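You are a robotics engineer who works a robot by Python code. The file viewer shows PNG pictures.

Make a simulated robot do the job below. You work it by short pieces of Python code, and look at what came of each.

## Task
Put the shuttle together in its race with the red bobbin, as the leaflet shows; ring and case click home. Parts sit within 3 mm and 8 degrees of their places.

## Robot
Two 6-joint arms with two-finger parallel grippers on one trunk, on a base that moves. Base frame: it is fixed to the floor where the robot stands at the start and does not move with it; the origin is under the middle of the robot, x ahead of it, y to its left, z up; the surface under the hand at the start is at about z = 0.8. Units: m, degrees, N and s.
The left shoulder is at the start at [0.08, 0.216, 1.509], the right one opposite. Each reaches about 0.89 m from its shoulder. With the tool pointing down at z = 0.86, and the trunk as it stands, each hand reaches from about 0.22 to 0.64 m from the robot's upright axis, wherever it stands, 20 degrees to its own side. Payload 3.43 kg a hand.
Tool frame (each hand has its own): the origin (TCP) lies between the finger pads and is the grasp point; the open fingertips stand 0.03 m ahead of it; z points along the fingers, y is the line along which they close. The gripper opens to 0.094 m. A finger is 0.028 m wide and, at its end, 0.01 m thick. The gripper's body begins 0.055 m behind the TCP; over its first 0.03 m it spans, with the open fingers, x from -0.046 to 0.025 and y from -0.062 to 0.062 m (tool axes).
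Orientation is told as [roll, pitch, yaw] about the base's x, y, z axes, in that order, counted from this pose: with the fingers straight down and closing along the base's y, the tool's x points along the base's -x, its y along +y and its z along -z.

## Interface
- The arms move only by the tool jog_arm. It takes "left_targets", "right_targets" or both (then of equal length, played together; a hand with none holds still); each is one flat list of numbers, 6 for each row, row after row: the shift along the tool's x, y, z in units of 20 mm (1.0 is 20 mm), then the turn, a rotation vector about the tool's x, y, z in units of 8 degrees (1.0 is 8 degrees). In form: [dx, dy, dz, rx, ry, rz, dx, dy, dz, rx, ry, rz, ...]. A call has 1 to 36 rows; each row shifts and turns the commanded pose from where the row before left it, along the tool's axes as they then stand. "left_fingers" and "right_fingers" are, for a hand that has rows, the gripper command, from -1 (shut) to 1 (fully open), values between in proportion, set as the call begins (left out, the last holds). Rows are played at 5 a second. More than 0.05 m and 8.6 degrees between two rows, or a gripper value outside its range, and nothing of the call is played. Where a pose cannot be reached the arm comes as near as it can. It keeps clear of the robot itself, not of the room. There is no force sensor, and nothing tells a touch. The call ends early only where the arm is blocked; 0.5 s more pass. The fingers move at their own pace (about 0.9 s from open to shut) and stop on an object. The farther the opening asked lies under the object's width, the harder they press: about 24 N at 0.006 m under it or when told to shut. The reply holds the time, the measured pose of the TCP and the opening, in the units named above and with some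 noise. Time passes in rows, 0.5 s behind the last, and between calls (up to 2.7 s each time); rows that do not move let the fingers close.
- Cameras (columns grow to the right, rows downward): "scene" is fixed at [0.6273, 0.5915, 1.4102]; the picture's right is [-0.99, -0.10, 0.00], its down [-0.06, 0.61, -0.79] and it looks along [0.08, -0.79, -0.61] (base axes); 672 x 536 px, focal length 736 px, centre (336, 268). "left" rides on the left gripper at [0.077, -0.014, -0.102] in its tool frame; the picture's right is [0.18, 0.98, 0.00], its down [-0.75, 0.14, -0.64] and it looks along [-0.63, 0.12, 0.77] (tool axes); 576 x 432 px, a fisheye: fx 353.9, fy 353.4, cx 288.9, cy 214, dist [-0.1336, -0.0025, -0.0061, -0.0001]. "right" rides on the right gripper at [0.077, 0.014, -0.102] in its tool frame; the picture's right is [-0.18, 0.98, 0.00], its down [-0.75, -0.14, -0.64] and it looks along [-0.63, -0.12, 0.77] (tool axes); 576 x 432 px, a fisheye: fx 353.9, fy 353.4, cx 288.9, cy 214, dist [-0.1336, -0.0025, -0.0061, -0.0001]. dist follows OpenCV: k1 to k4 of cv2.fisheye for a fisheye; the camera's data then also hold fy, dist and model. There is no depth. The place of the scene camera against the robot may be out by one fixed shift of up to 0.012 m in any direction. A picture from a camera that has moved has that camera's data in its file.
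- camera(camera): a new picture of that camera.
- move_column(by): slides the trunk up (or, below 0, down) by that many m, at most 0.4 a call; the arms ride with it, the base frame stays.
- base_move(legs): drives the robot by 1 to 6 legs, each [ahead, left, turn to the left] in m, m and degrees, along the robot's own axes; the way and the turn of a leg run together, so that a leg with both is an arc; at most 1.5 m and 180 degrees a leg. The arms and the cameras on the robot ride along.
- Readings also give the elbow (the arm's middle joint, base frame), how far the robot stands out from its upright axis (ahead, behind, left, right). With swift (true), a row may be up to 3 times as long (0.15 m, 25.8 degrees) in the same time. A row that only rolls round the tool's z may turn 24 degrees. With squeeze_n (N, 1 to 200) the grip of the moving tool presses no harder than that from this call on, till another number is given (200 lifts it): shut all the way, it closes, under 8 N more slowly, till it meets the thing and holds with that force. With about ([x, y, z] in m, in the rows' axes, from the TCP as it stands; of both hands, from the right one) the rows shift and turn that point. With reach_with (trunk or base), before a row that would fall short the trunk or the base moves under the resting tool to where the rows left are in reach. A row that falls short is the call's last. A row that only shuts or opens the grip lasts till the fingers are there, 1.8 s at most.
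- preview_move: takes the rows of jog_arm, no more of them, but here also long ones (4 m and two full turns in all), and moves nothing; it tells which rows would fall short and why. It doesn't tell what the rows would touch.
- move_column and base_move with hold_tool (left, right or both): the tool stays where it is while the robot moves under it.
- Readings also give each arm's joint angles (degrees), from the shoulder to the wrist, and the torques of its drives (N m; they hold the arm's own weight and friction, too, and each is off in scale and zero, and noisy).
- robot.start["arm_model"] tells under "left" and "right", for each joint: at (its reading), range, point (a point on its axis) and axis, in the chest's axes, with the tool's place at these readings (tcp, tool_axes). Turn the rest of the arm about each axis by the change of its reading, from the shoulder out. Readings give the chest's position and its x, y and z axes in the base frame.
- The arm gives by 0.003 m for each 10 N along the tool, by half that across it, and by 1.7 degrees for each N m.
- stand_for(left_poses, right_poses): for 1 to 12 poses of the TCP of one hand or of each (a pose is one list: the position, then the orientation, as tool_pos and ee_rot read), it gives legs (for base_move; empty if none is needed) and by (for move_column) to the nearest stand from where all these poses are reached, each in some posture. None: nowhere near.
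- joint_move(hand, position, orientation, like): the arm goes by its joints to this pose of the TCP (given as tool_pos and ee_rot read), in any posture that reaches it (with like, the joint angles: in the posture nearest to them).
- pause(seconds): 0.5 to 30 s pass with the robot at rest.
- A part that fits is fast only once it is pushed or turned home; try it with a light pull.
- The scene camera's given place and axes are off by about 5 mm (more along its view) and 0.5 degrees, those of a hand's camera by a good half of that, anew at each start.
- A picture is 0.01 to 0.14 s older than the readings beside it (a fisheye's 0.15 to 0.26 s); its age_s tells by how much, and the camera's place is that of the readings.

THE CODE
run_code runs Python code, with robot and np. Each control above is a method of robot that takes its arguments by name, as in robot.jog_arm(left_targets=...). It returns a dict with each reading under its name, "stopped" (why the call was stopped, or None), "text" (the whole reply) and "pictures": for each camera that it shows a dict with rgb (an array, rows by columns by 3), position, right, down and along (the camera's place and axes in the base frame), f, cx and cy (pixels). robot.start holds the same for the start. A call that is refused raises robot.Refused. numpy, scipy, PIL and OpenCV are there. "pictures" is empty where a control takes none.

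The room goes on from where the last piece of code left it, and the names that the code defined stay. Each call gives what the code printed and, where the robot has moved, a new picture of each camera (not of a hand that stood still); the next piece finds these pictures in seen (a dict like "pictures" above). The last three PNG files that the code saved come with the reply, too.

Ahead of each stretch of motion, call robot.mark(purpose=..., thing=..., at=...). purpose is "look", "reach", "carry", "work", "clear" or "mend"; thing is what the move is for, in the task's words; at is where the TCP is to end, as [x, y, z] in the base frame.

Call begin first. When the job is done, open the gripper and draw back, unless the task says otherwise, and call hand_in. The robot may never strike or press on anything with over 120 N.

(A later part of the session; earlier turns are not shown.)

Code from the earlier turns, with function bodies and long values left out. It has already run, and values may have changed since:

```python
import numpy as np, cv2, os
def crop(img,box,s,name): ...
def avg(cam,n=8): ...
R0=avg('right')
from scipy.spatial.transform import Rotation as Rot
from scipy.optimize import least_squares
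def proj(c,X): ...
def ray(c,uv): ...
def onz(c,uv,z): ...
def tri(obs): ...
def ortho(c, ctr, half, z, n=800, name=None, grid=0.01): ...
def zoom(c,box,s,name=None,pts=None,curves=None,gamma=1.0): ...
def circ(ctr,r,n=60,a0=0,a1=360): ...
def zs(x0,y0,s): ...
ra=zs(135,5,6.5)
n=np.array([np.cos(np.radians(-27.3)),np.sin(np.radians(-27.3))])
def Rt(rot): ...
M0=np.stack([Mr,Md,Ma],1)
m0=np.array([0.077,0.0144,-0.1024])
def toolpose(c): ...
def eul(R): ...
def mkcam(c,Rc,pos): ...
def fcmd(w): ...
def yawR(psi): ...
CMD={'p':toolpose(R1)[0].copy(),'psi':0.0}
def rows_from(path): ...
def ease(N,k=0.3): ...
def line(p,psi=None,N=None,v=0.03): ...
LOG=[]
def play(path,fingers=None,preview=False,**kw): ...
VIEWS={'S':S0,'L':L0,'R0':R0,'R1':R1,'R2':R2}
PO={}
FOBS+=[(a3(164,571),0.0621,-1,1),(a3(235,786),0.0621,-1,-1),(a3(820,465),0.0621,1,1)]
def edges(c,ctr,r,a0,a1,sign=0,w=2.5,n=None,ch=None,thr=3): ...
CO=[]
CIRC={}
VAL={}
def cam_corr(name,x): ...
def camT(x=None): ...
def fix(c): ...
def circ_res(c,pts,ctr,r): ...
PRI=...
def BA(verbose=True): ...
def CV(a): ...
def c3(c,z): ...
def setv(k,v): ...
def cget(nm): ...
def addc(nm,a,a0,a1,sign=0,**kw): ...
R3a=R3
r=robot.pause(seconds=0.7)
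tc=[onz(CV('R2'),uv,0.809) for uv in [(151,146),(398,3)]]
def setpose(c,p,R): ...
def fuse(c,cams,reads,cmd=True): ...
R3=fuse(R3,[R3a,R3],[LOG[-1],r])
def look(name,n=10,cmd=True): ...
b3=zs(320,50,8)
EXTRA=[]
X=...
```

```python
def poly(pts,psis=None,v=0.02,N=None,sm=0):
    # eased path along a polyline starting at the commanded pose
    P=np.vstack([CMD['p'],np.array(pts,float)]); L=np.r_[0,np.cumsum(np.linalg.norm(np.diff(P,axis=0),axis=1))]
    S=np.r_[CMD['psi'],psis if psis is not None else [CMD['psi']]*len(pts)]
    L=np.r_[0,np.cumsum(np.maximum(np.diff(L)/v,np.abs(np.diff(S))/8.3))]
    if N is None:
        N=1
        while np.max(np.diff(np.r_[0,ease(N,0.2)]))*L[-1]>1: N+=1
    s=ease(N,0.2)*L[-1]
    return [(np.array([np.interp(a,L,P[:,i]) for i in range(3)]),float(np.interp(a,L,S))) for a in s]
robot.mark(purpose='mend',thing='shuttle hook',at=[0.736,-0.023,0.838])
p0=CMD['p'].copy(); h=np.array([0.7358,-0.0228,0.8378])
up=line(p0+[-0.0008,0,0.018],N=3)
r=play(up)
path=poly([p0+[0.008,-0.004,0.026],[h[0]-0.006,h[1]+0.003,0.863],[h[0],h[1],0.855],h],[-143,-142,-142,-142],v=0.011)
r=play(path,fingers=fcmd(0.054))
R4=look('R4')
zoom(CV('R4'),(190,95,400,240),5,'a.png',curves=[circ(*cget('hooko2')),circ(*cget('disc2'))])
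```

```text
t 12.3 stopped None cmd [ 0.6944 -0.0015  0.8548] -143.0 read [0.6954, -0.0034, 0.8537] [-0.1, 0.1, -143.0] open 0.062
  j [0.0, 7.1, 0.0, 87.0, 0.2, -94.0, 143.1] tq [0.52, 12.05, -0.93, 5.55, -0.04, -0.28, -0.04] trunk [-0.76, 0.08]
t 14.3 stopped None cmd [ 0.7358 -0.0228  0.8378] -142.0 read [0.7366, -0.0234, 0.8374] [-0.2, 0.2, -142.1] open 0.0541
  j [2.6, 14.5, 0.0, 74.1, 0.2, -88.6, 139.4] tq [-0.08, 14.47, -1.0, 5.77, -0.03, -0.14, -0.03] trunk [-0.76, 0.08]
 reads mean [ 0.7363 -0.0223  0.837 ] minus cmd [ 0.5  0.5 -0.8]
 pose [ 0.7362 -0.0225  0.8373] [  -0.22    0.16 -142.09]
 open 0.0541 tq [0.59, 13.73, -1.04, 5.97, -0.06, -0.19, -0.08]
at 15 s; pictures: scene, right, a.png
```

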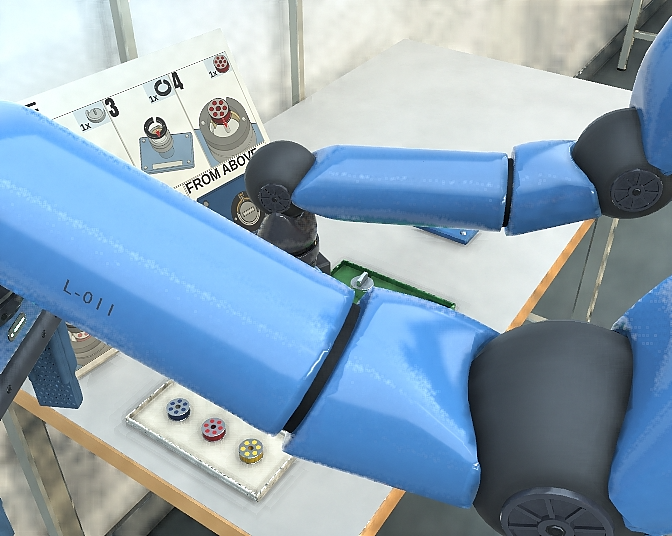

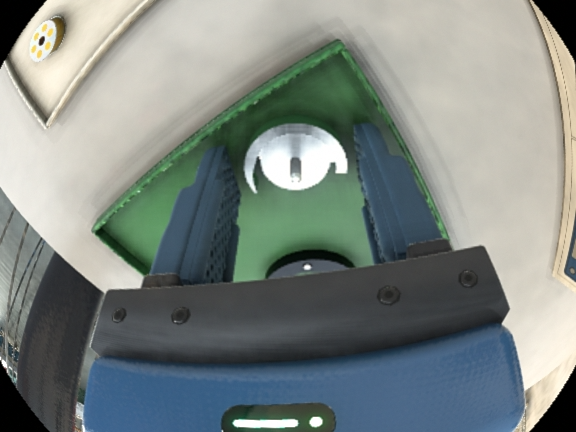

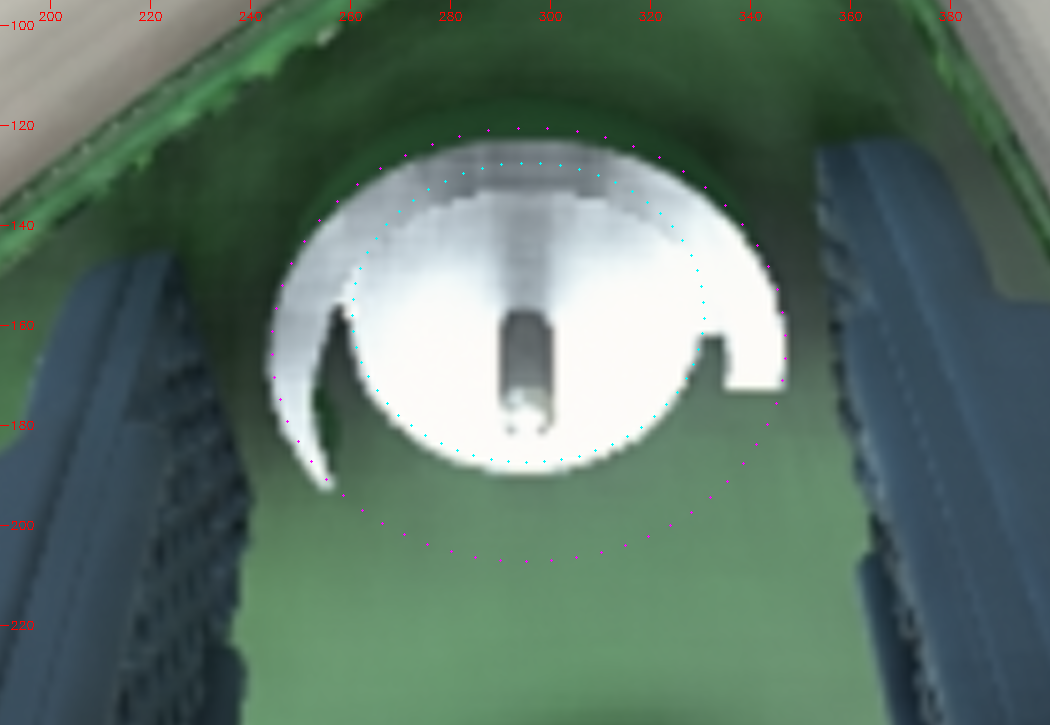

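```python
PDEF={}
def BA(verbose=True,show=None):
    for k,(m,s) in PRI.items(): VAL.setdefault(k,np.array(m,float))
    for k,o in PO.items():
        if k not in VAL and k not in PDEF: VAL[k]=tri([(CV(a),uv) for a,uv in o.items()])[0]
    keys=list(VAL); sz=[np.size(VAL[k]) for k in keys]; off=np.r_[0,np.cumsum(sz)]
    def un(v): return {k:v[off[i]:off[i+1]] for i,k in enumerate(keys)}
    v0=np.concatenate([np.ravel(VAL[k]) for k in keys]).astype(float)
    def f(v,rep=False):
        x=un(v); C={k:cam_corr(k,x) for k in VIEWS}; C['T']=camT(x); out=[(v-v0)/0.05]
        for k,(m,s) in PRI.items(): out.append((x[k]-m)/np.array(s))
        for k,o in PO.items():
            X=x[k] if k not in PDEF else [x[PDEF[k][0]][0],x[PDEF[k][0]][1],x[PDEF[k][1]][-1]]
            for a,uv in o.items():
                e=proj(C[a],X)-uv; out.append(e/0.5)
                if rep and np.abs(e).max()>0.8: print('  big',k,a,e.round(1))
        ct=C['T']; fg=x['fing']
        for uv,w,sy,sx in FOBS:
            e=proj(ct,[sx*fg[0]+fg[3],sy*(w/2+fg[2]),fg[1]])-uv; out.append(e/0.8)
            if rep and np.abs(e).max()>1.2: print('  fing',w,sy,sx,e.round(1))
        for nm,a,pts in CO:
            kc,kz,kr=CIRC[nm]; ctr=np.array([x[kc][0],x[kc][1],x[kz][-1]]); c=C[a]
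            W=rays(c,pts); p=np.asarray(c['position']); X=p+W*((ctr[2]-p[2])/W[:,2])[:,None]
            d=X-ctr; u=d/np.linalg.norm(d,axis=1)[:,None]; Q=ctr+u*x[kr][0]; A=proj(c,Q); T=proj(c,Q+1e-4*np.stack([-u[:,1],u[:,0],0*u[:,0]],1))-A
            T/=np.linalg.norm(T,axis=1)[:,None]; D=pts-A; e=T[:,0]*D[:,1]-T[:,1]*D[:,0]
            out.append(e/0.4*min(1,np.sqrt(8/len(e))))
            if rep and (abs(e.mean())>0.3 or e.std()>0.45): print('  circ',nm,a,len(e),e.mean().round(2),e.std().round(2))
        for g in EXTRA: out.append(np.atleast_1d(g(x)))
        return np.concatenate(out)
    s=least_squares(f,v0,x_scale=0.001,loss='soft_l1',f_scale=2.0,max_nfev=15)
    VAL.update(un(s.x)); cov=np.linalg.pinv(s.jac.T@s.jac); sd=un(np.sqrt(np.abs(np.diag(cov))))
    if verbose:
        f(s.x,True); print('cost',round(s.cost,1),len(s.fun))
        for k in (show or [k for k in keys if k[0]!='v']): print(k,(VAL[k]*1000).round(2),'+-',(sd[k]*1000).round(2))
    return sd
_rc={}
def rays(c,pts):
    key=(id(pts),c['f'])
    if key not in _rc or _rc[key][0] is not pts:
        c0=dict(c); c0['right'],c0['down'],c0['along']=np.eye(3); _rc[key]=(pts,np.array([ray(c0,p) for p in pts]))
    return _rc[key][1]@np.stack([c['right'],c['down'],c['along']])
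def TP(a):
    c=VIEWS[a]; e=VAL['v'+a]; return c['tp']+e[:3],Rot.from_rotvec(e[3:]).as_matrix()@c['tR']
a4=zs(190,95,5)
PDEF['post2']=('hook2','post'); PO['post2']={'R3':b3(556,563),'R4':a4(527,412)}
addc('hooko2','R4',-60,140,-1,w=4,ch=[1,-1,1]); addc('disc2','R4',150,285,-1,w=4)
addc('ringo','R4',5,70,-1,w=4); addc('ringb','R4',5,70,1,w=4)
PO['stud2']['R4']=(307,267.3)
def cent(c,uv,rad=4,dark=False,ch=None):
    img=np.asarray(c['rgb'],float); g=img.mean(2) if ch is None else img@np.asarray(ch,float)
    g=-g if dark else g; uv=np.array(uv,float)
    for i in range(4):
        Y,X=np.mgrid[int(uv[1])-rad-1:int(uv[1])+rad+2,int(uv[0])-rad-1:int(uv[0])+rad+2]; m=np.hypot(X-uv[0],Y-uv[1])<=rad
        v=g[Y,X]; lo=np.percentile(v[m],30); hi=v[m].max(); w=np.clip(v-(lo+0.3*(hi-lo)),0,None)*m
        uv=np.array([(w*X).sum(),(w*Y).sum()])/w.sum()
    return tuple(uv)
PO['stud2']['R4']=cent(R4,(307,267.3),5); PO['yel']['R4']=cent(R4,(42,41),5,True); print(PO['stud2']['R4'],PO['yel']['R4'])
FOBS+=[(a4(171,252),0.0541,-1,1),(a4(253,497),0.0541,-1,-1),(a4(816,145),0.0541,1,1)]
sd=BA(show=['camR','fing','hook2','hookz','hookRo','trayz','post','racec','racez','raceRi','vR4'])
p,R=TP('R4'); print(p, R.T@(np.array(cget('hooko2')[0])-p))
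```

```text
(np.float64(306.87485752710666), np.float64(266.9063267983409)) (np.float64(41.33573203104902), np.float64(40.43167169816281))
  big post R1 [-0.4 -1.1]
  fing 0.094 1 -1 [-0.2 -1.6]
  circ raceo R0 7 0.34 0.78
  circ raceo S 22 -0.48 0.92
cost 80.0 1003
camR [ 2.12 -2.17  0.15 -1.45  0.71 -4.5 ] +- [0.68 0.37 0.9  1.97 2.69 2.12]
fing [13.61 29.94  0.54  0.08] +- [0.17 0.49 0.24 0.29]
hook2 [735.82 -23.39] +- [0.48 0.41]
hookz [812.06] +- [1.01]
hookRo [22.1] +- [0.11]
trayz [802.71] +- [0.97]
post [695.19  -2.58 818.42] +- [0.47 0.44 1.02]
racec [ 537.23 -355.8 ] +- [0.87 0.88]
racez [869.] +- [1.52]
raceRi [22.34] +- [0.23]
vR4 [ 0.29  0.07 -0.32 -0.   -0.08  0.01] +- [0.37 0.34 0.4  0.98 0.98 0.96]
[ 0.73645426 -0.02238804  0.83696252] [-0.00118579  0.0005      0.02490082]
at 15 s; pictures: none, as the robot has not moved
```

```python
robot.mark(purpose='reach',thing='shuttle hook',at=[0.736,-0.023,0.838])
p=CMD['p']+[-0.0003,-0.0005,0.0009]
r=play([(p,CMD['psi'])]*7,fingers=-1,squeeze_n=14)
R5=look('R5')
zoom(CV('R5'),(190,95,400,240),5,'a.png',curves=[circ(*cget('hooko2')),circ(*cget('disc2'))])
```

```text
t 16.2 stopped None cmd [ 0.7355 -0.0233  0.8387] -142.0 read [0.735, -0.0237, 0.8384] [-0.2, 0.2, -142.1] open 0.0427
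  j [2.8, 14.5, 0.0, 74.3, 0.2, -88.9, 139.3] tq [0.35, 13.88, -0.88, 5.65, -0.01, -0.1, -0.04] trunk [-0.76, 0.08]
 reads mean [ 0.7355 -0.0231  0.8388] minus cmd [0.  0.2 0.1]
 pose [ 0.7355 -0.0231  0.8388] [-1.9000e-01  1.3000e-01 -1.4208e+02]
 open 0.0427 tq [0.36, 13.69, -1.1, 5.66, -0.05, -0.14, -0.06]
at 17 s; pictures: scene, right, a.png
```

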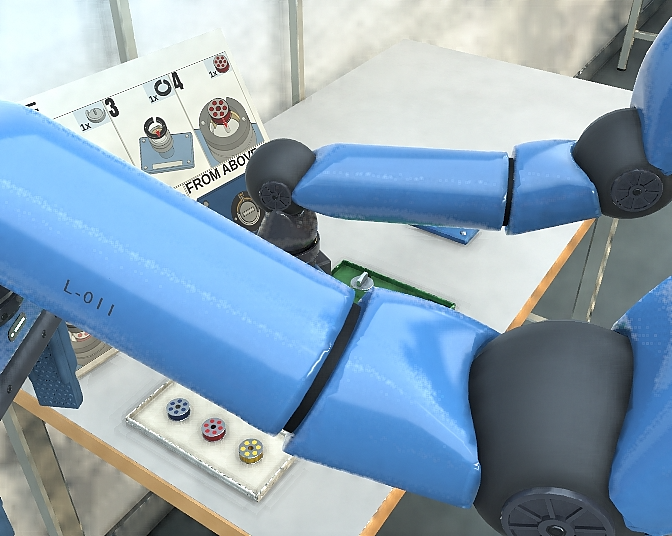

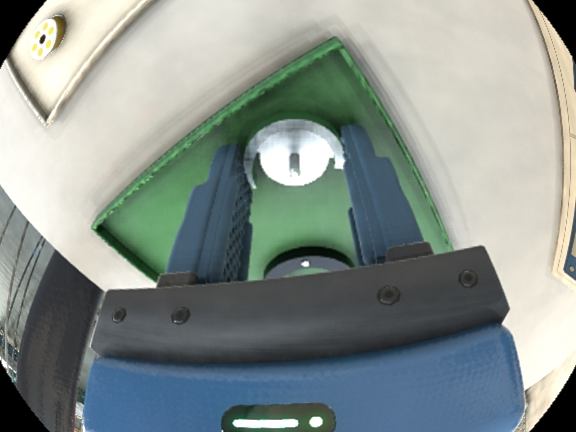

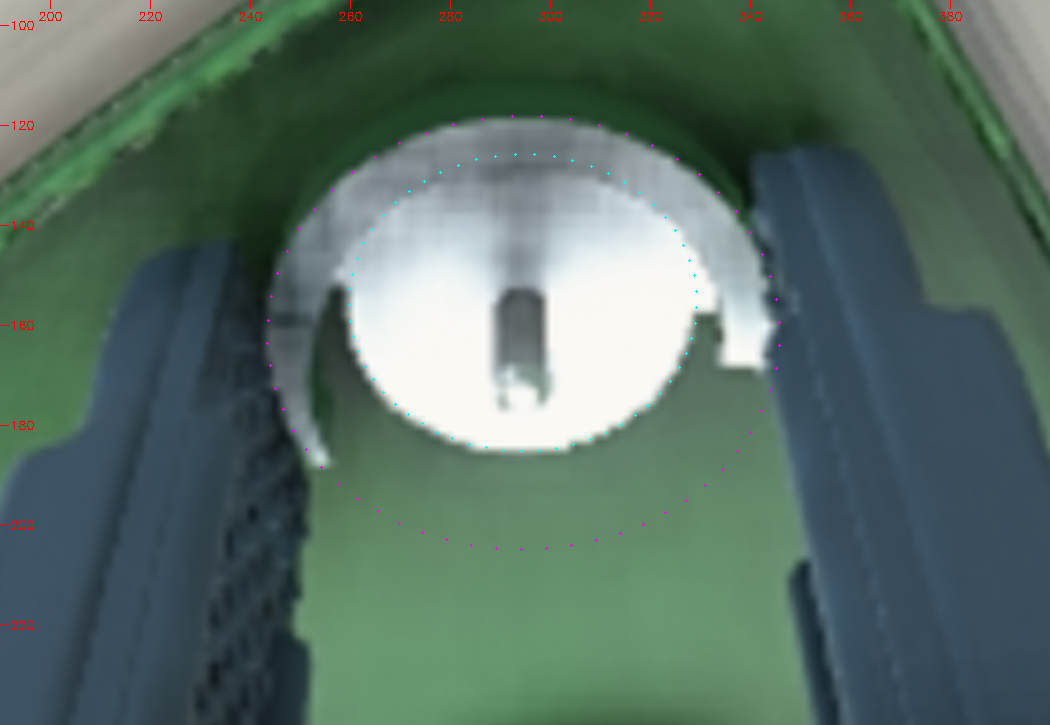

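```python
addc('hooko2','R5',-40,120,-1,w=3,ch=[1,-1,1]); CO.pop()
robot.mark(purpose='carry',thing='shuttle hook',at=[0.537,-0.356,0.90])
p0=CMD['p'].copy(); W=np.array([0.5372+0.028*n[0],-0.3558+0.028*n[1],0.945])
path=poly([p0+[0,0,0.02],p0+[-0.012,-0.022,0.052],p0+[-0.06,-0.11,0.092],[0.61,-0.26,0.948],W],[-142,-134,-100,-60,-32.6],v=0.035)
print(len(path)); play(path,preview=True)
r=play(path)
R6=look('R6')
zoom(CV('R6'),(200,20,390,220),5,'a.png',curves=[circ(*cget('raceo')),circ(*cget('racei'))])
```

```text
16
every row is in reach
t 20.3 stopped None cmd [ 0.5621 -0.3686  0.945 ] -32.6 read [0.5621, -0.3682, 0.9447] [0.1, 0.0, -32.6] open 0.0427
  j [53.7, 16.7, 0.0, 90.3, 0.1, -107.1, -21.0] tq [-0.25, 14.38, -1.11, 6.07, -0.15, -0.15, -0.05] trunk [-0.76, 0.08]
 reads mean [ 0.5614 -0.3681  0.9444] minus cmd [-0.7  0.5 -0.6]
 pose [ 0.5616 -0.3683  0.9446] [  0.06   0.   -32.72]
 open 0.0427 tq [0.76, 14.56, -0.9, 5.96, 0.01, -0.14, -0.09]
at 21 s; pictures: scene, right, a.png
```

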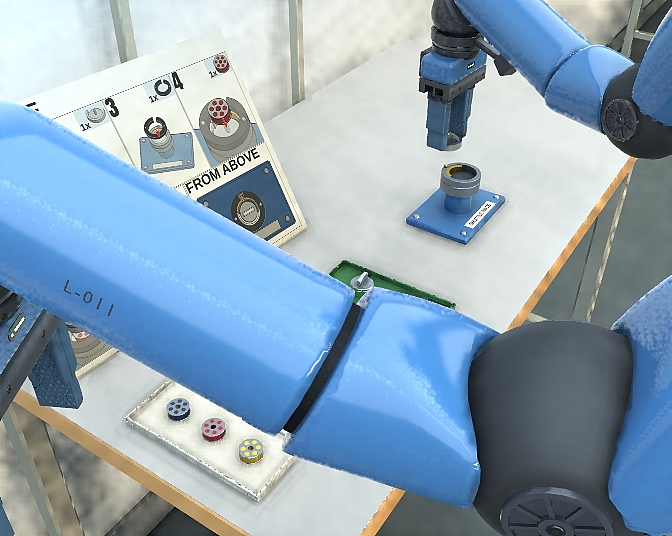

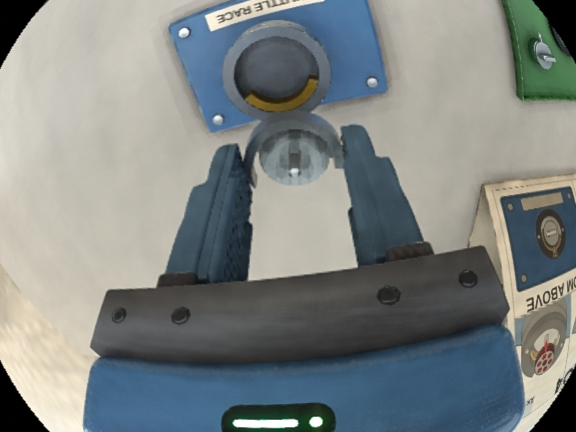

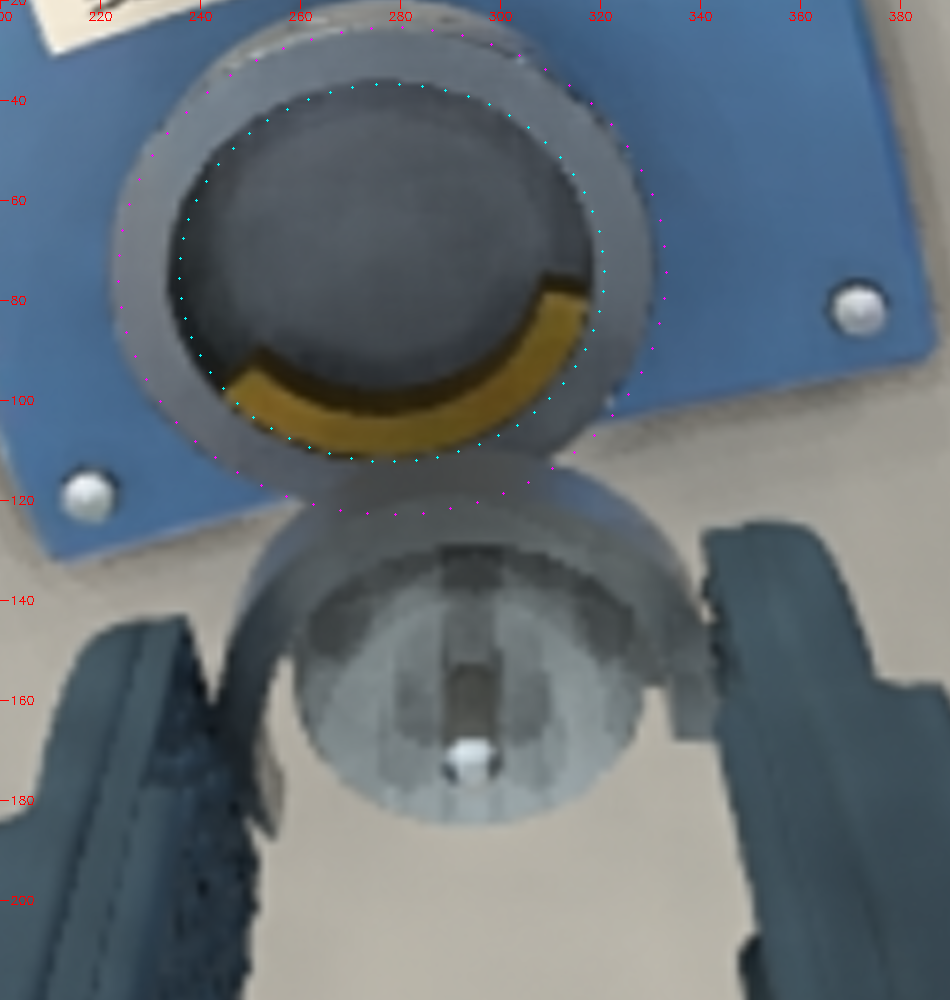

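```python
CO[:]=[c for c in CO if not c[0].startswith('race')]
PO['sc3']['R6']=cent(R6,(371.6,82),6); PO['sc1']['R6']=cent(R6,(184,33),6); PO['sc4']={'R6':cent(R6,(217.7,119),6),'R0':cent(R0,ra(120,557),4)}
PO['sc1']['R0']=cent(R0,PO['sc1']['R0'],4);PO['sc2']['R0']=cent(R0,PO['sc2']['R0'],4);PO['sc3']['R0']=cent(R0,PO['sc3']['R0'],4)
print(PO['sc1'],PO['sc3'],PO['sc4'])
sd=BA(False)
for it in range(2):
    CO[:]=[c for c in CO if not c[0].startswith('race')]
    addc('racei','R6',45,260,1,w=3.5); addc('racei','R6',-85,30,1,w=3,ch=[-1,0,1])
    addc('raceo','R6',10,105,1,w=3,ch=[-1,0,1]); addc('raceo','R6',-150,-60,1,w=3,ch=[-1,0,1])
    addc('racei','R0',50,250,1,w=2); addc('racei','R0',-85,30,1,w=2,ch=[-1,0,1]); addc('raceo','R0',-15,20,1,w=2); addc('raceo','R0',-80,-45,1,w=2); addc('raceo','R0',-160,-100,1,w=2,ch=[-1,0,1])
    addc('raceo','S',195,290,1,w=1.5); addc('racei','S',180,255,1,w=1.5); addc('racei','S',30,130,1,w=1.5)
    sd=BA(it==1,show=['camR','fing','hookz','hookRo','trayz','racec','racez','raceRi','raceRo','pin','sc1','sc2','sc3','sc4','vR6'])
ortho(CV('R6'),VAL['racec'],0.033,VAL['racez'][0],900,'a.png',0.005)
zoom(CV('R6'),(490,180,576,400),5.5,'b.png')
zoom(CV('S'),(430,152,490,202),14,'c.png',curves=[circ(*cget('raceo')),circ(*cget('racei'))])
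```

```text
{'S': (495.77777777777777, 196.55555555555554), 'R0': (np.float64(166.74254289558797), np.float64(26.68486682100442)), 'R6': (np.float64(183.09456223565348), np.float64(31.37973005592225))} {'S': (416.22222222222223, 216.11111111111111), 'R0': (np.float64(255.71432150770846), np.float64(110.44703524198033)), 'R6': (np.float64(371.7568332840012), np.float64(80.67472738121526))} {'R6': (np.float64(216.99757164750395), np.float64(117.7894847894811)), 'R0': (np.float64(153.31119154361863), np.float64(90.05458670944213))}
  big post R1 [-0.4 -1.1]
  fing 0.094 1 -1 [-0.2 -1.7]
  circ raceo R0 7 0.23 0.51
cost 65.6 1179
camR [ 2.32 -2.12  0.03 -1.7   0.07 -3.66] +- [0.64 0.35 0.88 1.84 2.56 1.82]
fing [13.63 29.95  0.59  0.1 ] +- [0.17 0.49 0.24 0.29]
hookz [811.92] +- [1.]
hookRo [22.14] +- [0.1]
trayz [802.61] +- [0.96]
racec [ 536.08 -355.76] +- [0.57 0.55]
racez [870.26] +- [1.22]
raceRi [22.18] +- [0.11]
raceRo [28.9] +- [0.14]
pin [ 558.83 -367.45  873.61] +- [0.74 0.86 1.53]
sc1 [ 474.95 -389.41  811.58] +- [0.71 0.89 1.77]
sc2 [ 528.59 -286.19  811.39] +- [0.67 0.69 1.43]
sc3 [ 595.76 -321.38  811.31] +- [0.67 0.57 1.39]
sc4 [ 540.28 -420.63  819.46] +- [ 2.06  4.83 10.24]
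vR6 [ 0.35  0.14 -0.03  0.04 -0.14 -0.  ] +- [0.45 0.43 0.42 0.98 0.99 0.99]
at 21 s; pictures: a.png, b.png, c.png
```

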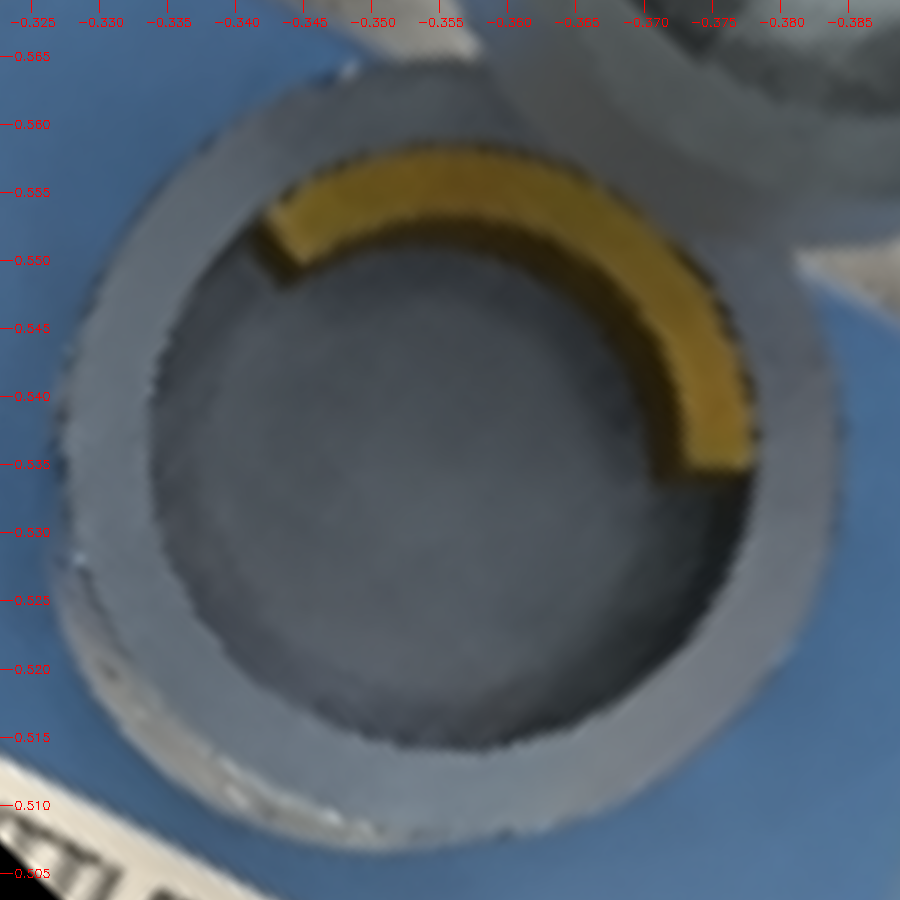

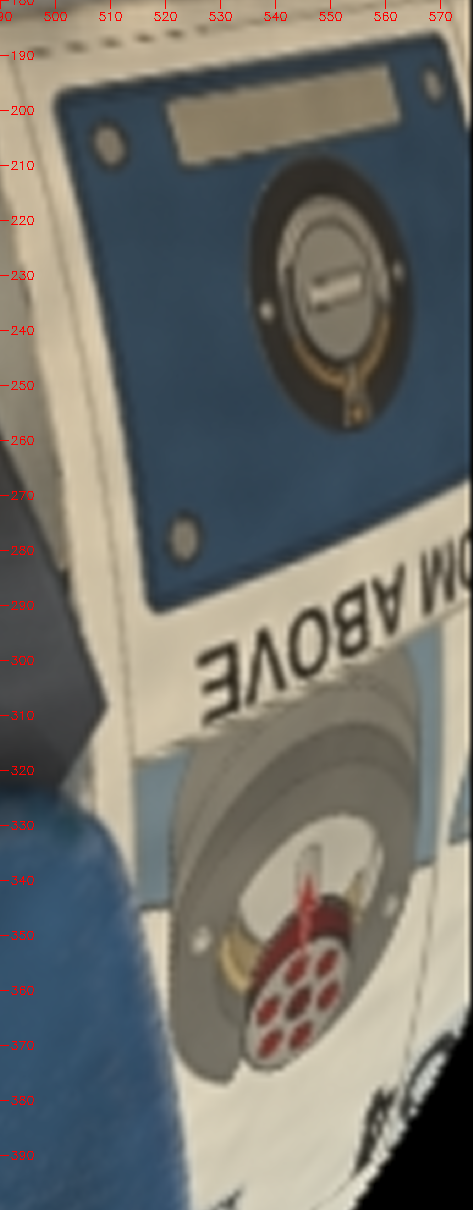

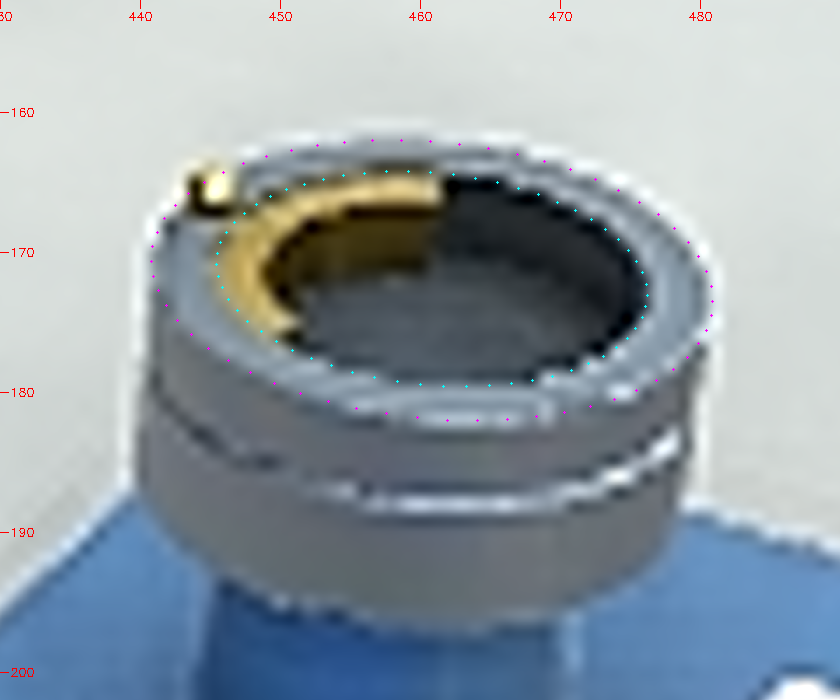

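```python
setv('hook3',VAL['hook2']); CIRC.update({'hooko3':('hook3','hookz','hookRo'),'disc3':('hook3','discz','discR')})
addc('hooko3','R5',-25,110,-1,w=3,ch=[1,-1,1]); addc('disc3','R5',150,285,-1,w=3)
PO['stud2']['R5']=cent(R5,(305,264),5); PO['yel']['R5']=cent(R5,(42,39),5,True)
addc('ringo','R5',5,70,-1,w=3); addc('ringb','R5',5,70,1,w=3)
CO[:]=[c for c in CO if not (c[0]=='racei' and c[1] in('R6','R0'))]
addc('racei','R6',45,260,1,w=3); addc('racei','R0',50,255,1,w=2)
EXTRA[:]=[lambda x:np.array([x['sc1'][2]-x['sc2'][2],x['sc3'][2]-x['sc2'][2],x['sc4'][2]-x['sc2'][2]])/0.0003]
sd=BA(show=['camR','fing','hookz','hookRo','trayz','discz','racec','racez','raceRi','raceRo','pin','sc1','sc2','sc3','sc4','vR6','vR5'])
p,R=TP('R5'); hT=R.T@(np.array(cget('hooko3')[0])-p); print('hook top in tool',hT)
def ang(c,uv,z,ctr):
    X=onz(c,uv,z); d=X[:2]-np.asarray(ctr)[:2]; return np.hypot(*d).round(4),np.degrees(np.arctan2(d[1],d[0])).round(1)
for uv in [a4(724,364),a4(766,367),a4(324,467)]: print(ang(CV('R5'),uv,VAL['hookz'][0],VAL['hook3']))
print(eul(R))
r6=zs(200,20,5)
for uv in [r6(228,398),r6(254,367),r6(543,290),r6(586,298)]: print(ang(CV('R6'),uv,VAL['racez'][0],VAL['racec']))
for a,b in (('sc1','sc4'),('sc2','sc3')): d=VAL[b]-VAL[a]; print(np.degrees(np.arctan2(d[1],d[0])))
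for a,b in (('sc1','sc2'),('sc4','sc3')): d=VAL[b]-VAL[a]; print(np.degrees(np.arctan2(d[1],d[0]))-90)
ct=camT(); ct['rgb']=R6['rgb']
zoom(ct,(225,100,365,200),8,'a.png',curves=[circ(hT,VAL['hookRo'][0]),circ(hT+[0,0,VAL['hookz'][0]-VAL['discz'][0]],VAL['discR'][0]),circ(hT+[0,0,VAL['hookz'][0]-VAL['trayz'][0]],VAL['hookRo'][0])],gamma=0.7)
```

```text
big post R1 [-0.4 -1.1]
  fing 0.094 1 -1 [-0.2 -1.7]
  circ raceo R0 7 0.16 0.52
cost 68.1 1223
camR [ 2.37 -2.16 -0.06 -1.91  0.17 -3.96] +- [0.64 0.34 0.88 1.73 2.51 1.79]
fing [13.64 29.96  0.61  0.1 ] +- [0.17 0.49 0.24 0.29]
hookz [812.06] +- [0.97]
hookRo [22.13] +- [0.09]
trayz [802.74] +- [0.93]
discz [805.47] +- [1.03]
racec [ 536.09 -355.73] +- [0.57 0.54]
racez [870.28] +- [1.19]
raceRi [22.24] +- [0.11]
raceRo [28.89] +- [0.13]
pin [ 558.76 -367.34  873.64] +- [0.74 0.85 1.51]
sc1 [ 474.89 -389.4   811.46] +- [0.7  0.74 1.27]
sc2 [ 528.5  -286.06  811.46] +- [0.66 0.66 1.24]
sc3 [ 595.68 -321.26  811.45] +- [0.64 0.55 1.24]
sc4 [ 541.78 -424.33  811.46] +- [0.73 0.81 1.28]
vR6 [ 0.35  0.15 -0.03  0.03 -0.18  0.06] +- [0.46 0.42 0.42 0.98 0.99 0.99]
vR5 [ 0.49 -0.29 -0.   -0.03 -0.01  0.08] +- [0.36 0.33 0.34 0.96 0.99 0.92]
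hook top in tool [1.88124246e-05 2.08921943e-04 2.67199611e-02]
(np.float64(0.0178), np.float64(-67.0))
(np.float64(0.0215), np.float64(-66.8))
(np.float64(0.0217), np.float64(153.0))
[-1.90921273e-01  1.32349165e-01 -1.42077252e+02]
(np.float64(0.022), np.float64(-91.5))
(np.float64(0.0174), np.float64(-93.9))
(np.float64(0.0172), np.float64(39.5))
(np.float64(0.0218), np.float64(38.9))
-27.573572758846773
-27.65091933141678
-27.415908258229877
-27.609839408926383
at 21 s; pictures: a.png
```

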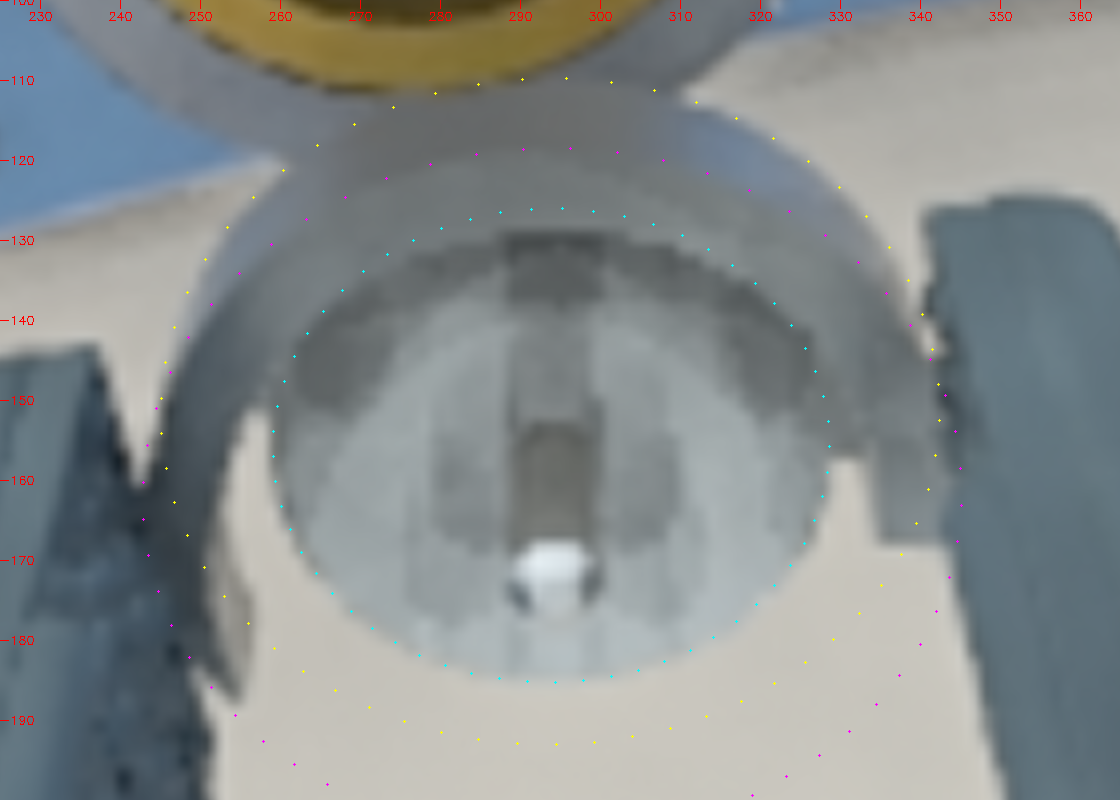

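```python
path=poly([[0.545,-0.3608,0.924],[0.5361,-0.3563,0.914],[0.5361,-0.3563,0.9098]],[-32.6]*3,v=0.009)
r=play(path)
R7=look('R7')
def held(a,ctr,r,**k):
    p,R=TP(a); return circ(ctr,r,**k)@R.T+p
zoom(CV('R7'),(205,75,385,225),6,'a.png',curves=[circ(*cget('raceo')),circ(*cget('racei'))],gamma=0.7)
zoom(CV('R7'),(205,75,385,225),6,'b.png',gamma=0.7)
S7=avg('scene',4); zoom(S7,(425,125,495,205),11,'c.png')
```

```text
t 22.4 stopped None cmd [ 0.5361 -0.3563  0.9098] -32.6 read [0.5347, -0.3585, 0.9098] [0.1, 0.0, -32.7] open 0.0427
  j [55.6, 12.0, 0.0, 90.5, 0.0, -102.6, -22.9] tq [0.44, 13.45, -0.91, 6.29, -0.09, -0.28, -0.05] trunk [-0.76, 0.08]
 reads mean [ 0.5357 -0.3575  0.9095] minus cmd [-0.4 -1.2 -0.3]
 pose [ 0.5358 -0.3571  0.9096] [ 8.000e-02 -2.000e-02 -3.268e+01]
 open 0.0427 tq [0.33, 13.51, -0.91, 5.98, -0.08, -0.25, -0.08]
at 23 s; pictures: scene, right, a.png, b.png, c.png
```

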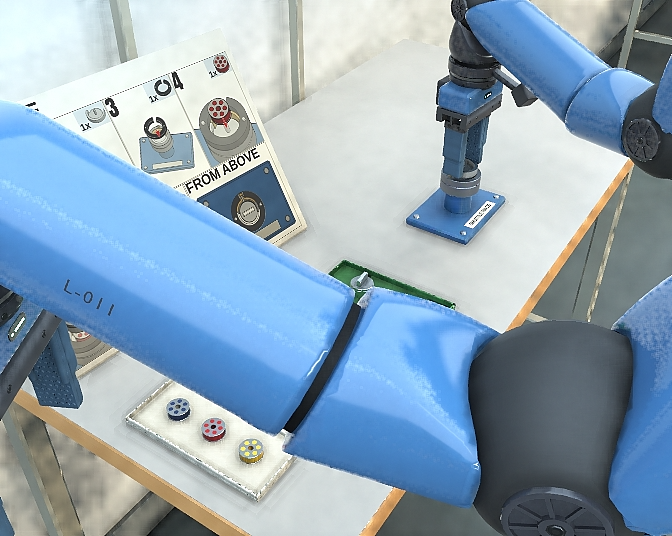

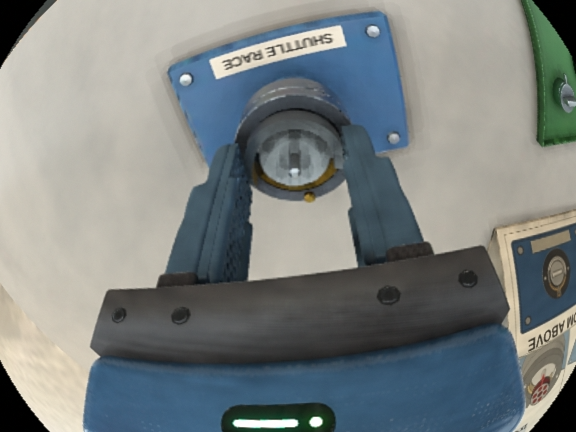

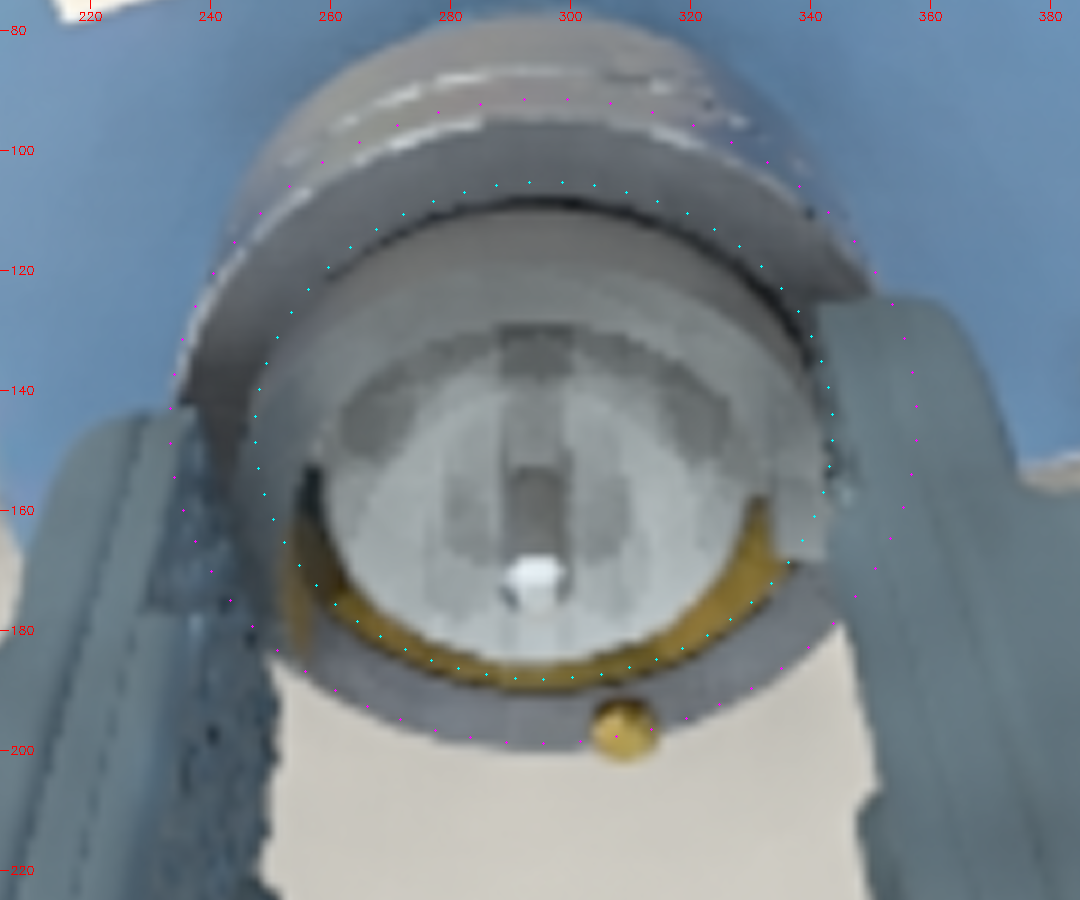

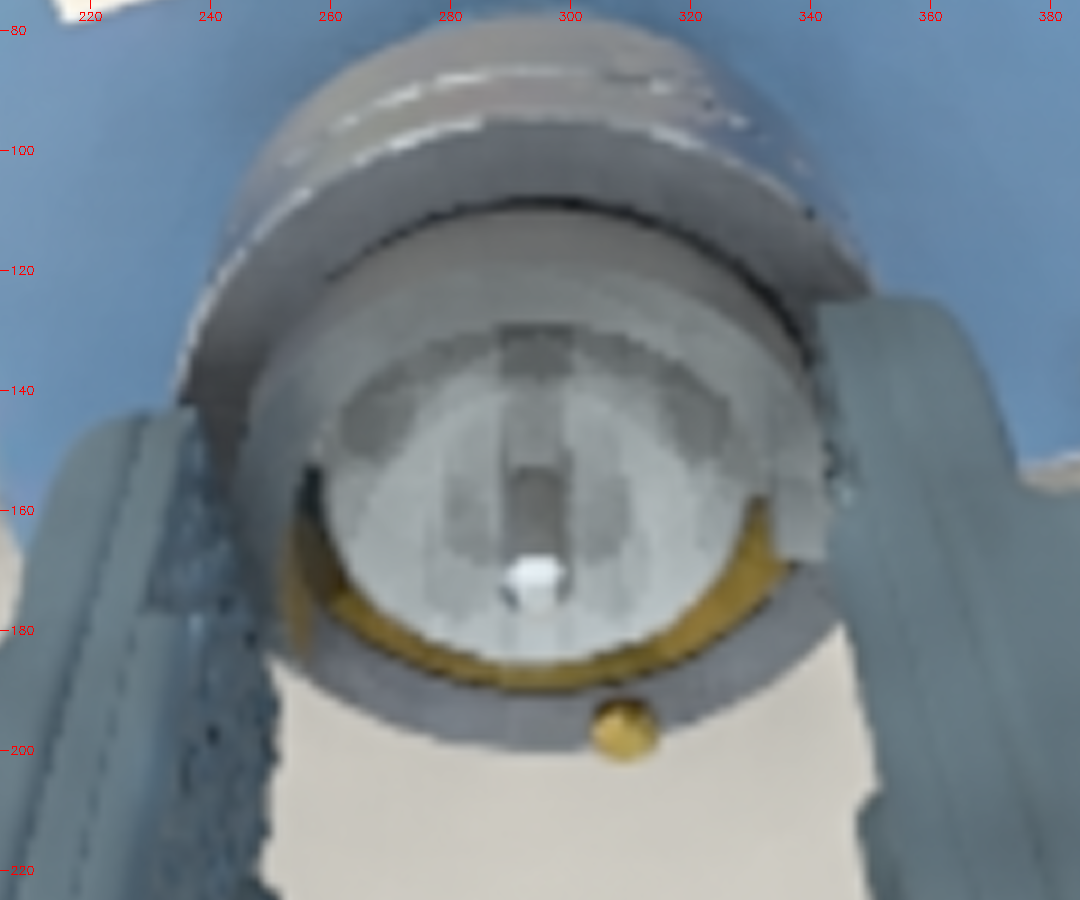

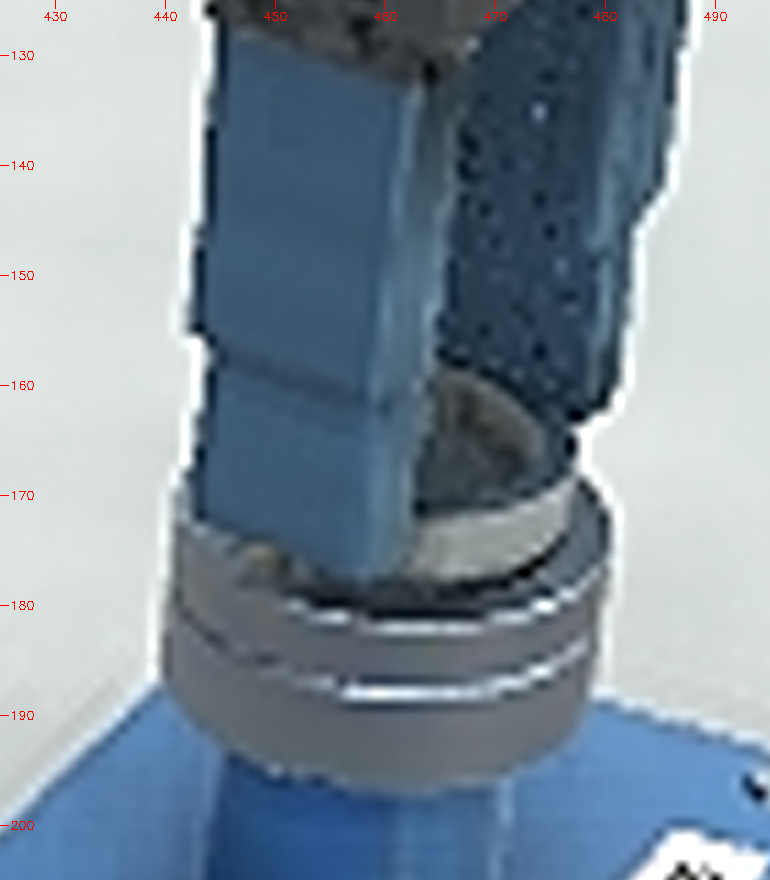

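```python
for k in ('sc1','sc2','sc3'): PO[k]['R7']=cent(R7,proj(CV('R7'),VAL[k]),6); print(k,PO[k]['R7'],proj(CV('R7'),VAL[k]))
z7=zs(205,75,6)
PO['pin']['R7']=z7(625,733)
setv('drvRo',0.0222); CIRC['drvo']=('racec','racez','drvRo')
for it in range(2):
    CO[:]=[c for c in CO if not (c[1]=='R7' or c[0]=='drvo')]
    addc('racei','R7',85,190,1,w=4-it*2); addc('raceo','R7',-80,-42,1,w=3); addc('raceo','R7',-15,22,1,w=3); addc('drvo','R7',-70,15,1,w=4-it*1.5,ch=[-1,0,1])
    addc('drvo','R6',-85,30,1,w=3,ch=[-1,0,1])
    sd=BA(it==1,show=['camR','fing','hookz','hookRo','trayz','racec','racez','raceRi','raceRo','drvRo','pin','vR6','vR7'])
p,R=TP('R5'); hT=R.T@(np.array(cget('hooko3')[0])-p); print('hook top in tool',(hT*1000).round(2))
p,R=TP('R7'); rT=R.T@(np.array(cget('racei')[0])-p); print('race top in tool',(rT*1000).round(2),'world shift',(R@(rT-hT)*1000).round(2),'p-cmd',((p-CMD['p'])*1000).round(2))
hb=hT+[0,0,VAL['hookz'][0]-VAL['trayz'][0]]
zoom(CV('R7'),(225,85,365,210),8,'a.png',curves=[circ(*cget('raceo')),circ(*cget('racei')),held('R7',hb,VAL['hookRo'][0])],gamma=0.7)
```

```text
sc1 (np.float64(184.75303278863598), np.float64(77.51475864121699)) [185.08558543  76.63257827]
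sc2 (np.float64(373.3142832435724), np.float64(28.607041829671985)) [372.51255666  27.96795383]
sc3 (np.float64(393.8286819710066), np.float64(136.21548230960906)) [393.2660079  134.73307594]
  big post R1 [-0.4 -1.1]
  fing 0.094 1 -1 [-0.3 -1.5]
  circ raceo R0 7 0.19 0.52
cost 73.6 1315
camR [ 2.7  -2.06 -0.06 -1.03 -1.4  -4.58] +- [0.61 0.33 0.88 1.66 2.34 1.72]
fing [13.68 29.96  0.65  0.11] +- [0.16 0.49 0.24 0.29]
hookz [812.21] +- [0.96]
hookRo [22.13] +- [0.09]
trayz [802.92] +- [0.92]
racec [ 536.25 -355.91] +- [0.52 0.48]
racez [870.63] +- [1.14]
raceRi [22.22] +- [0.11]
raceRo [28.86] +- [0.13]
drvRo [22.17] +- [0.13]
pin [ 558.87 -367.55  873.77] +- [0.7  0.63 1.35]
vR6 [ 0.59 -0.07  0.08  0.11 -0.28  0.04] +- [0.38 0.34 0.38 0.98 0.99 0.98]
vR7 [-0.21  0.34 -0.23 -0.3   0.07  0.07] +- [0.37 0.34 0.36 0.99 0.97 0.97]
hook top in tool [ 0.17  0.25 26.56]
race top in tool [-0.04  1.02 38.74] world shift [  0.61   0.55 -12.18] p-cmd [-0.48 -0.48 -0.43]
at 23 s; pictures: a.png
```

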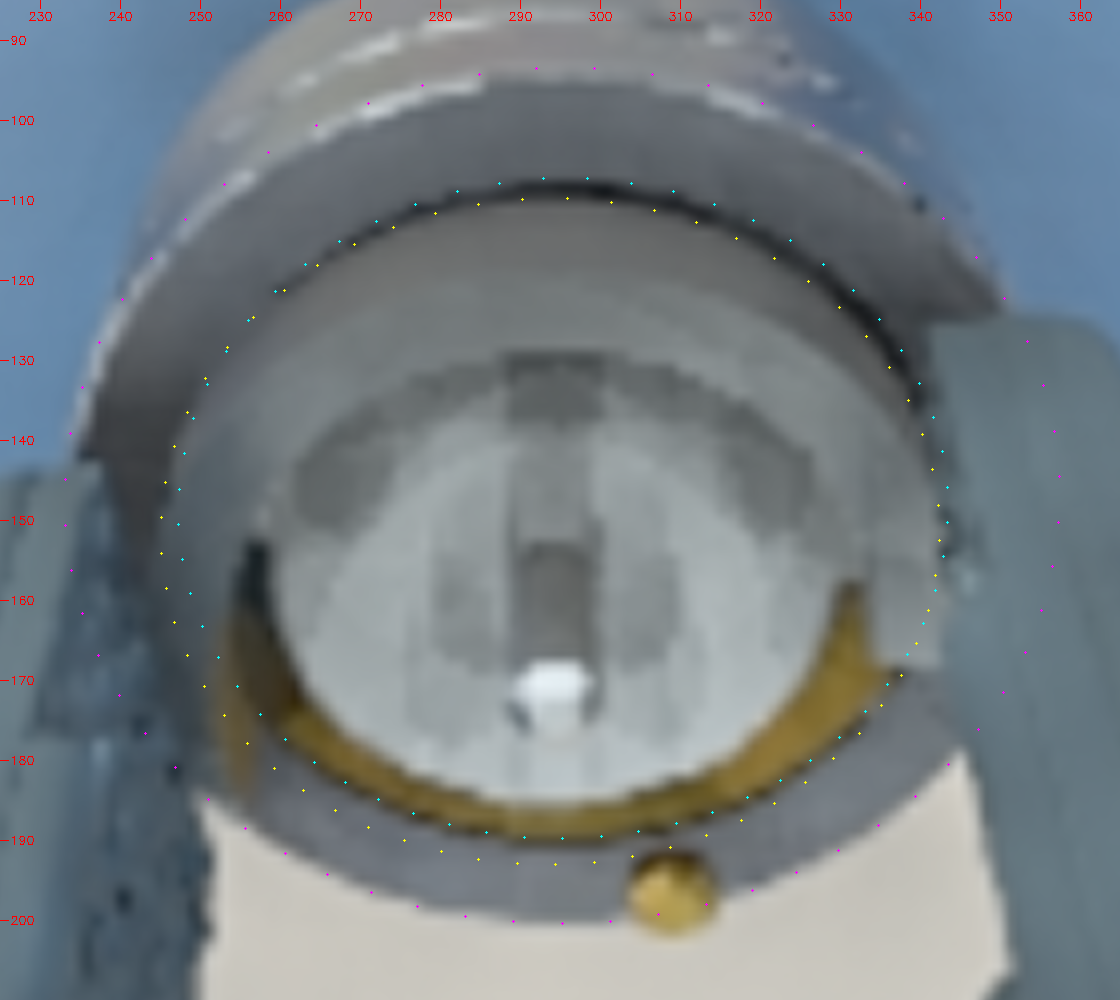

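```python
p=CMD['p']+[0.0006,0.00055,0]; s=CMD['psi']
r=play([(p+[0,0,-dz],s) for dz in (0.0004,0.001,0.002,0.003,0.004,0.005)])
R8=look('R8')
zoom(CV('R8'),(225,85,365,210),8,'a.png',curves=[circ(*cget('raceo')),circ(*cget('racei')),held('R8',hT+[0,0,VAL['hookz'][0]-VAL['discz'][0]],VAL['discR'][0])],gamma=0.7)
```

```text
t 24.4 stopped None cmd [ 0.5367 -0.3558  0.9048] -32.6 read [0.5367, -0.3571, 0.9044] [0.1, 0.0, -32.7] open 0.0427
  j [55.3, 11.9, 0.0, 89.8, 0.0, -101.7, -22.6] tq [0.34, 13.8, -0.88, 5.82, -0.04, -0.13, -0.05] trunk [-0.76, 0.08]
 reads mean [ 0.5365 -0.3558  0.904 ] minus cmd [-0.2 -0.1 -0.8]
 pose [ 0.5366 -0.3558  0.9042] [ 4.000e-02 -1.000e-02 -3.269e+01]
 open 0.0427 tq [0.55, 13.56, -0.87, 5.89, -0.03, -0.26, -0.07]
at 25 s; pictures: scene, right, a.png
```

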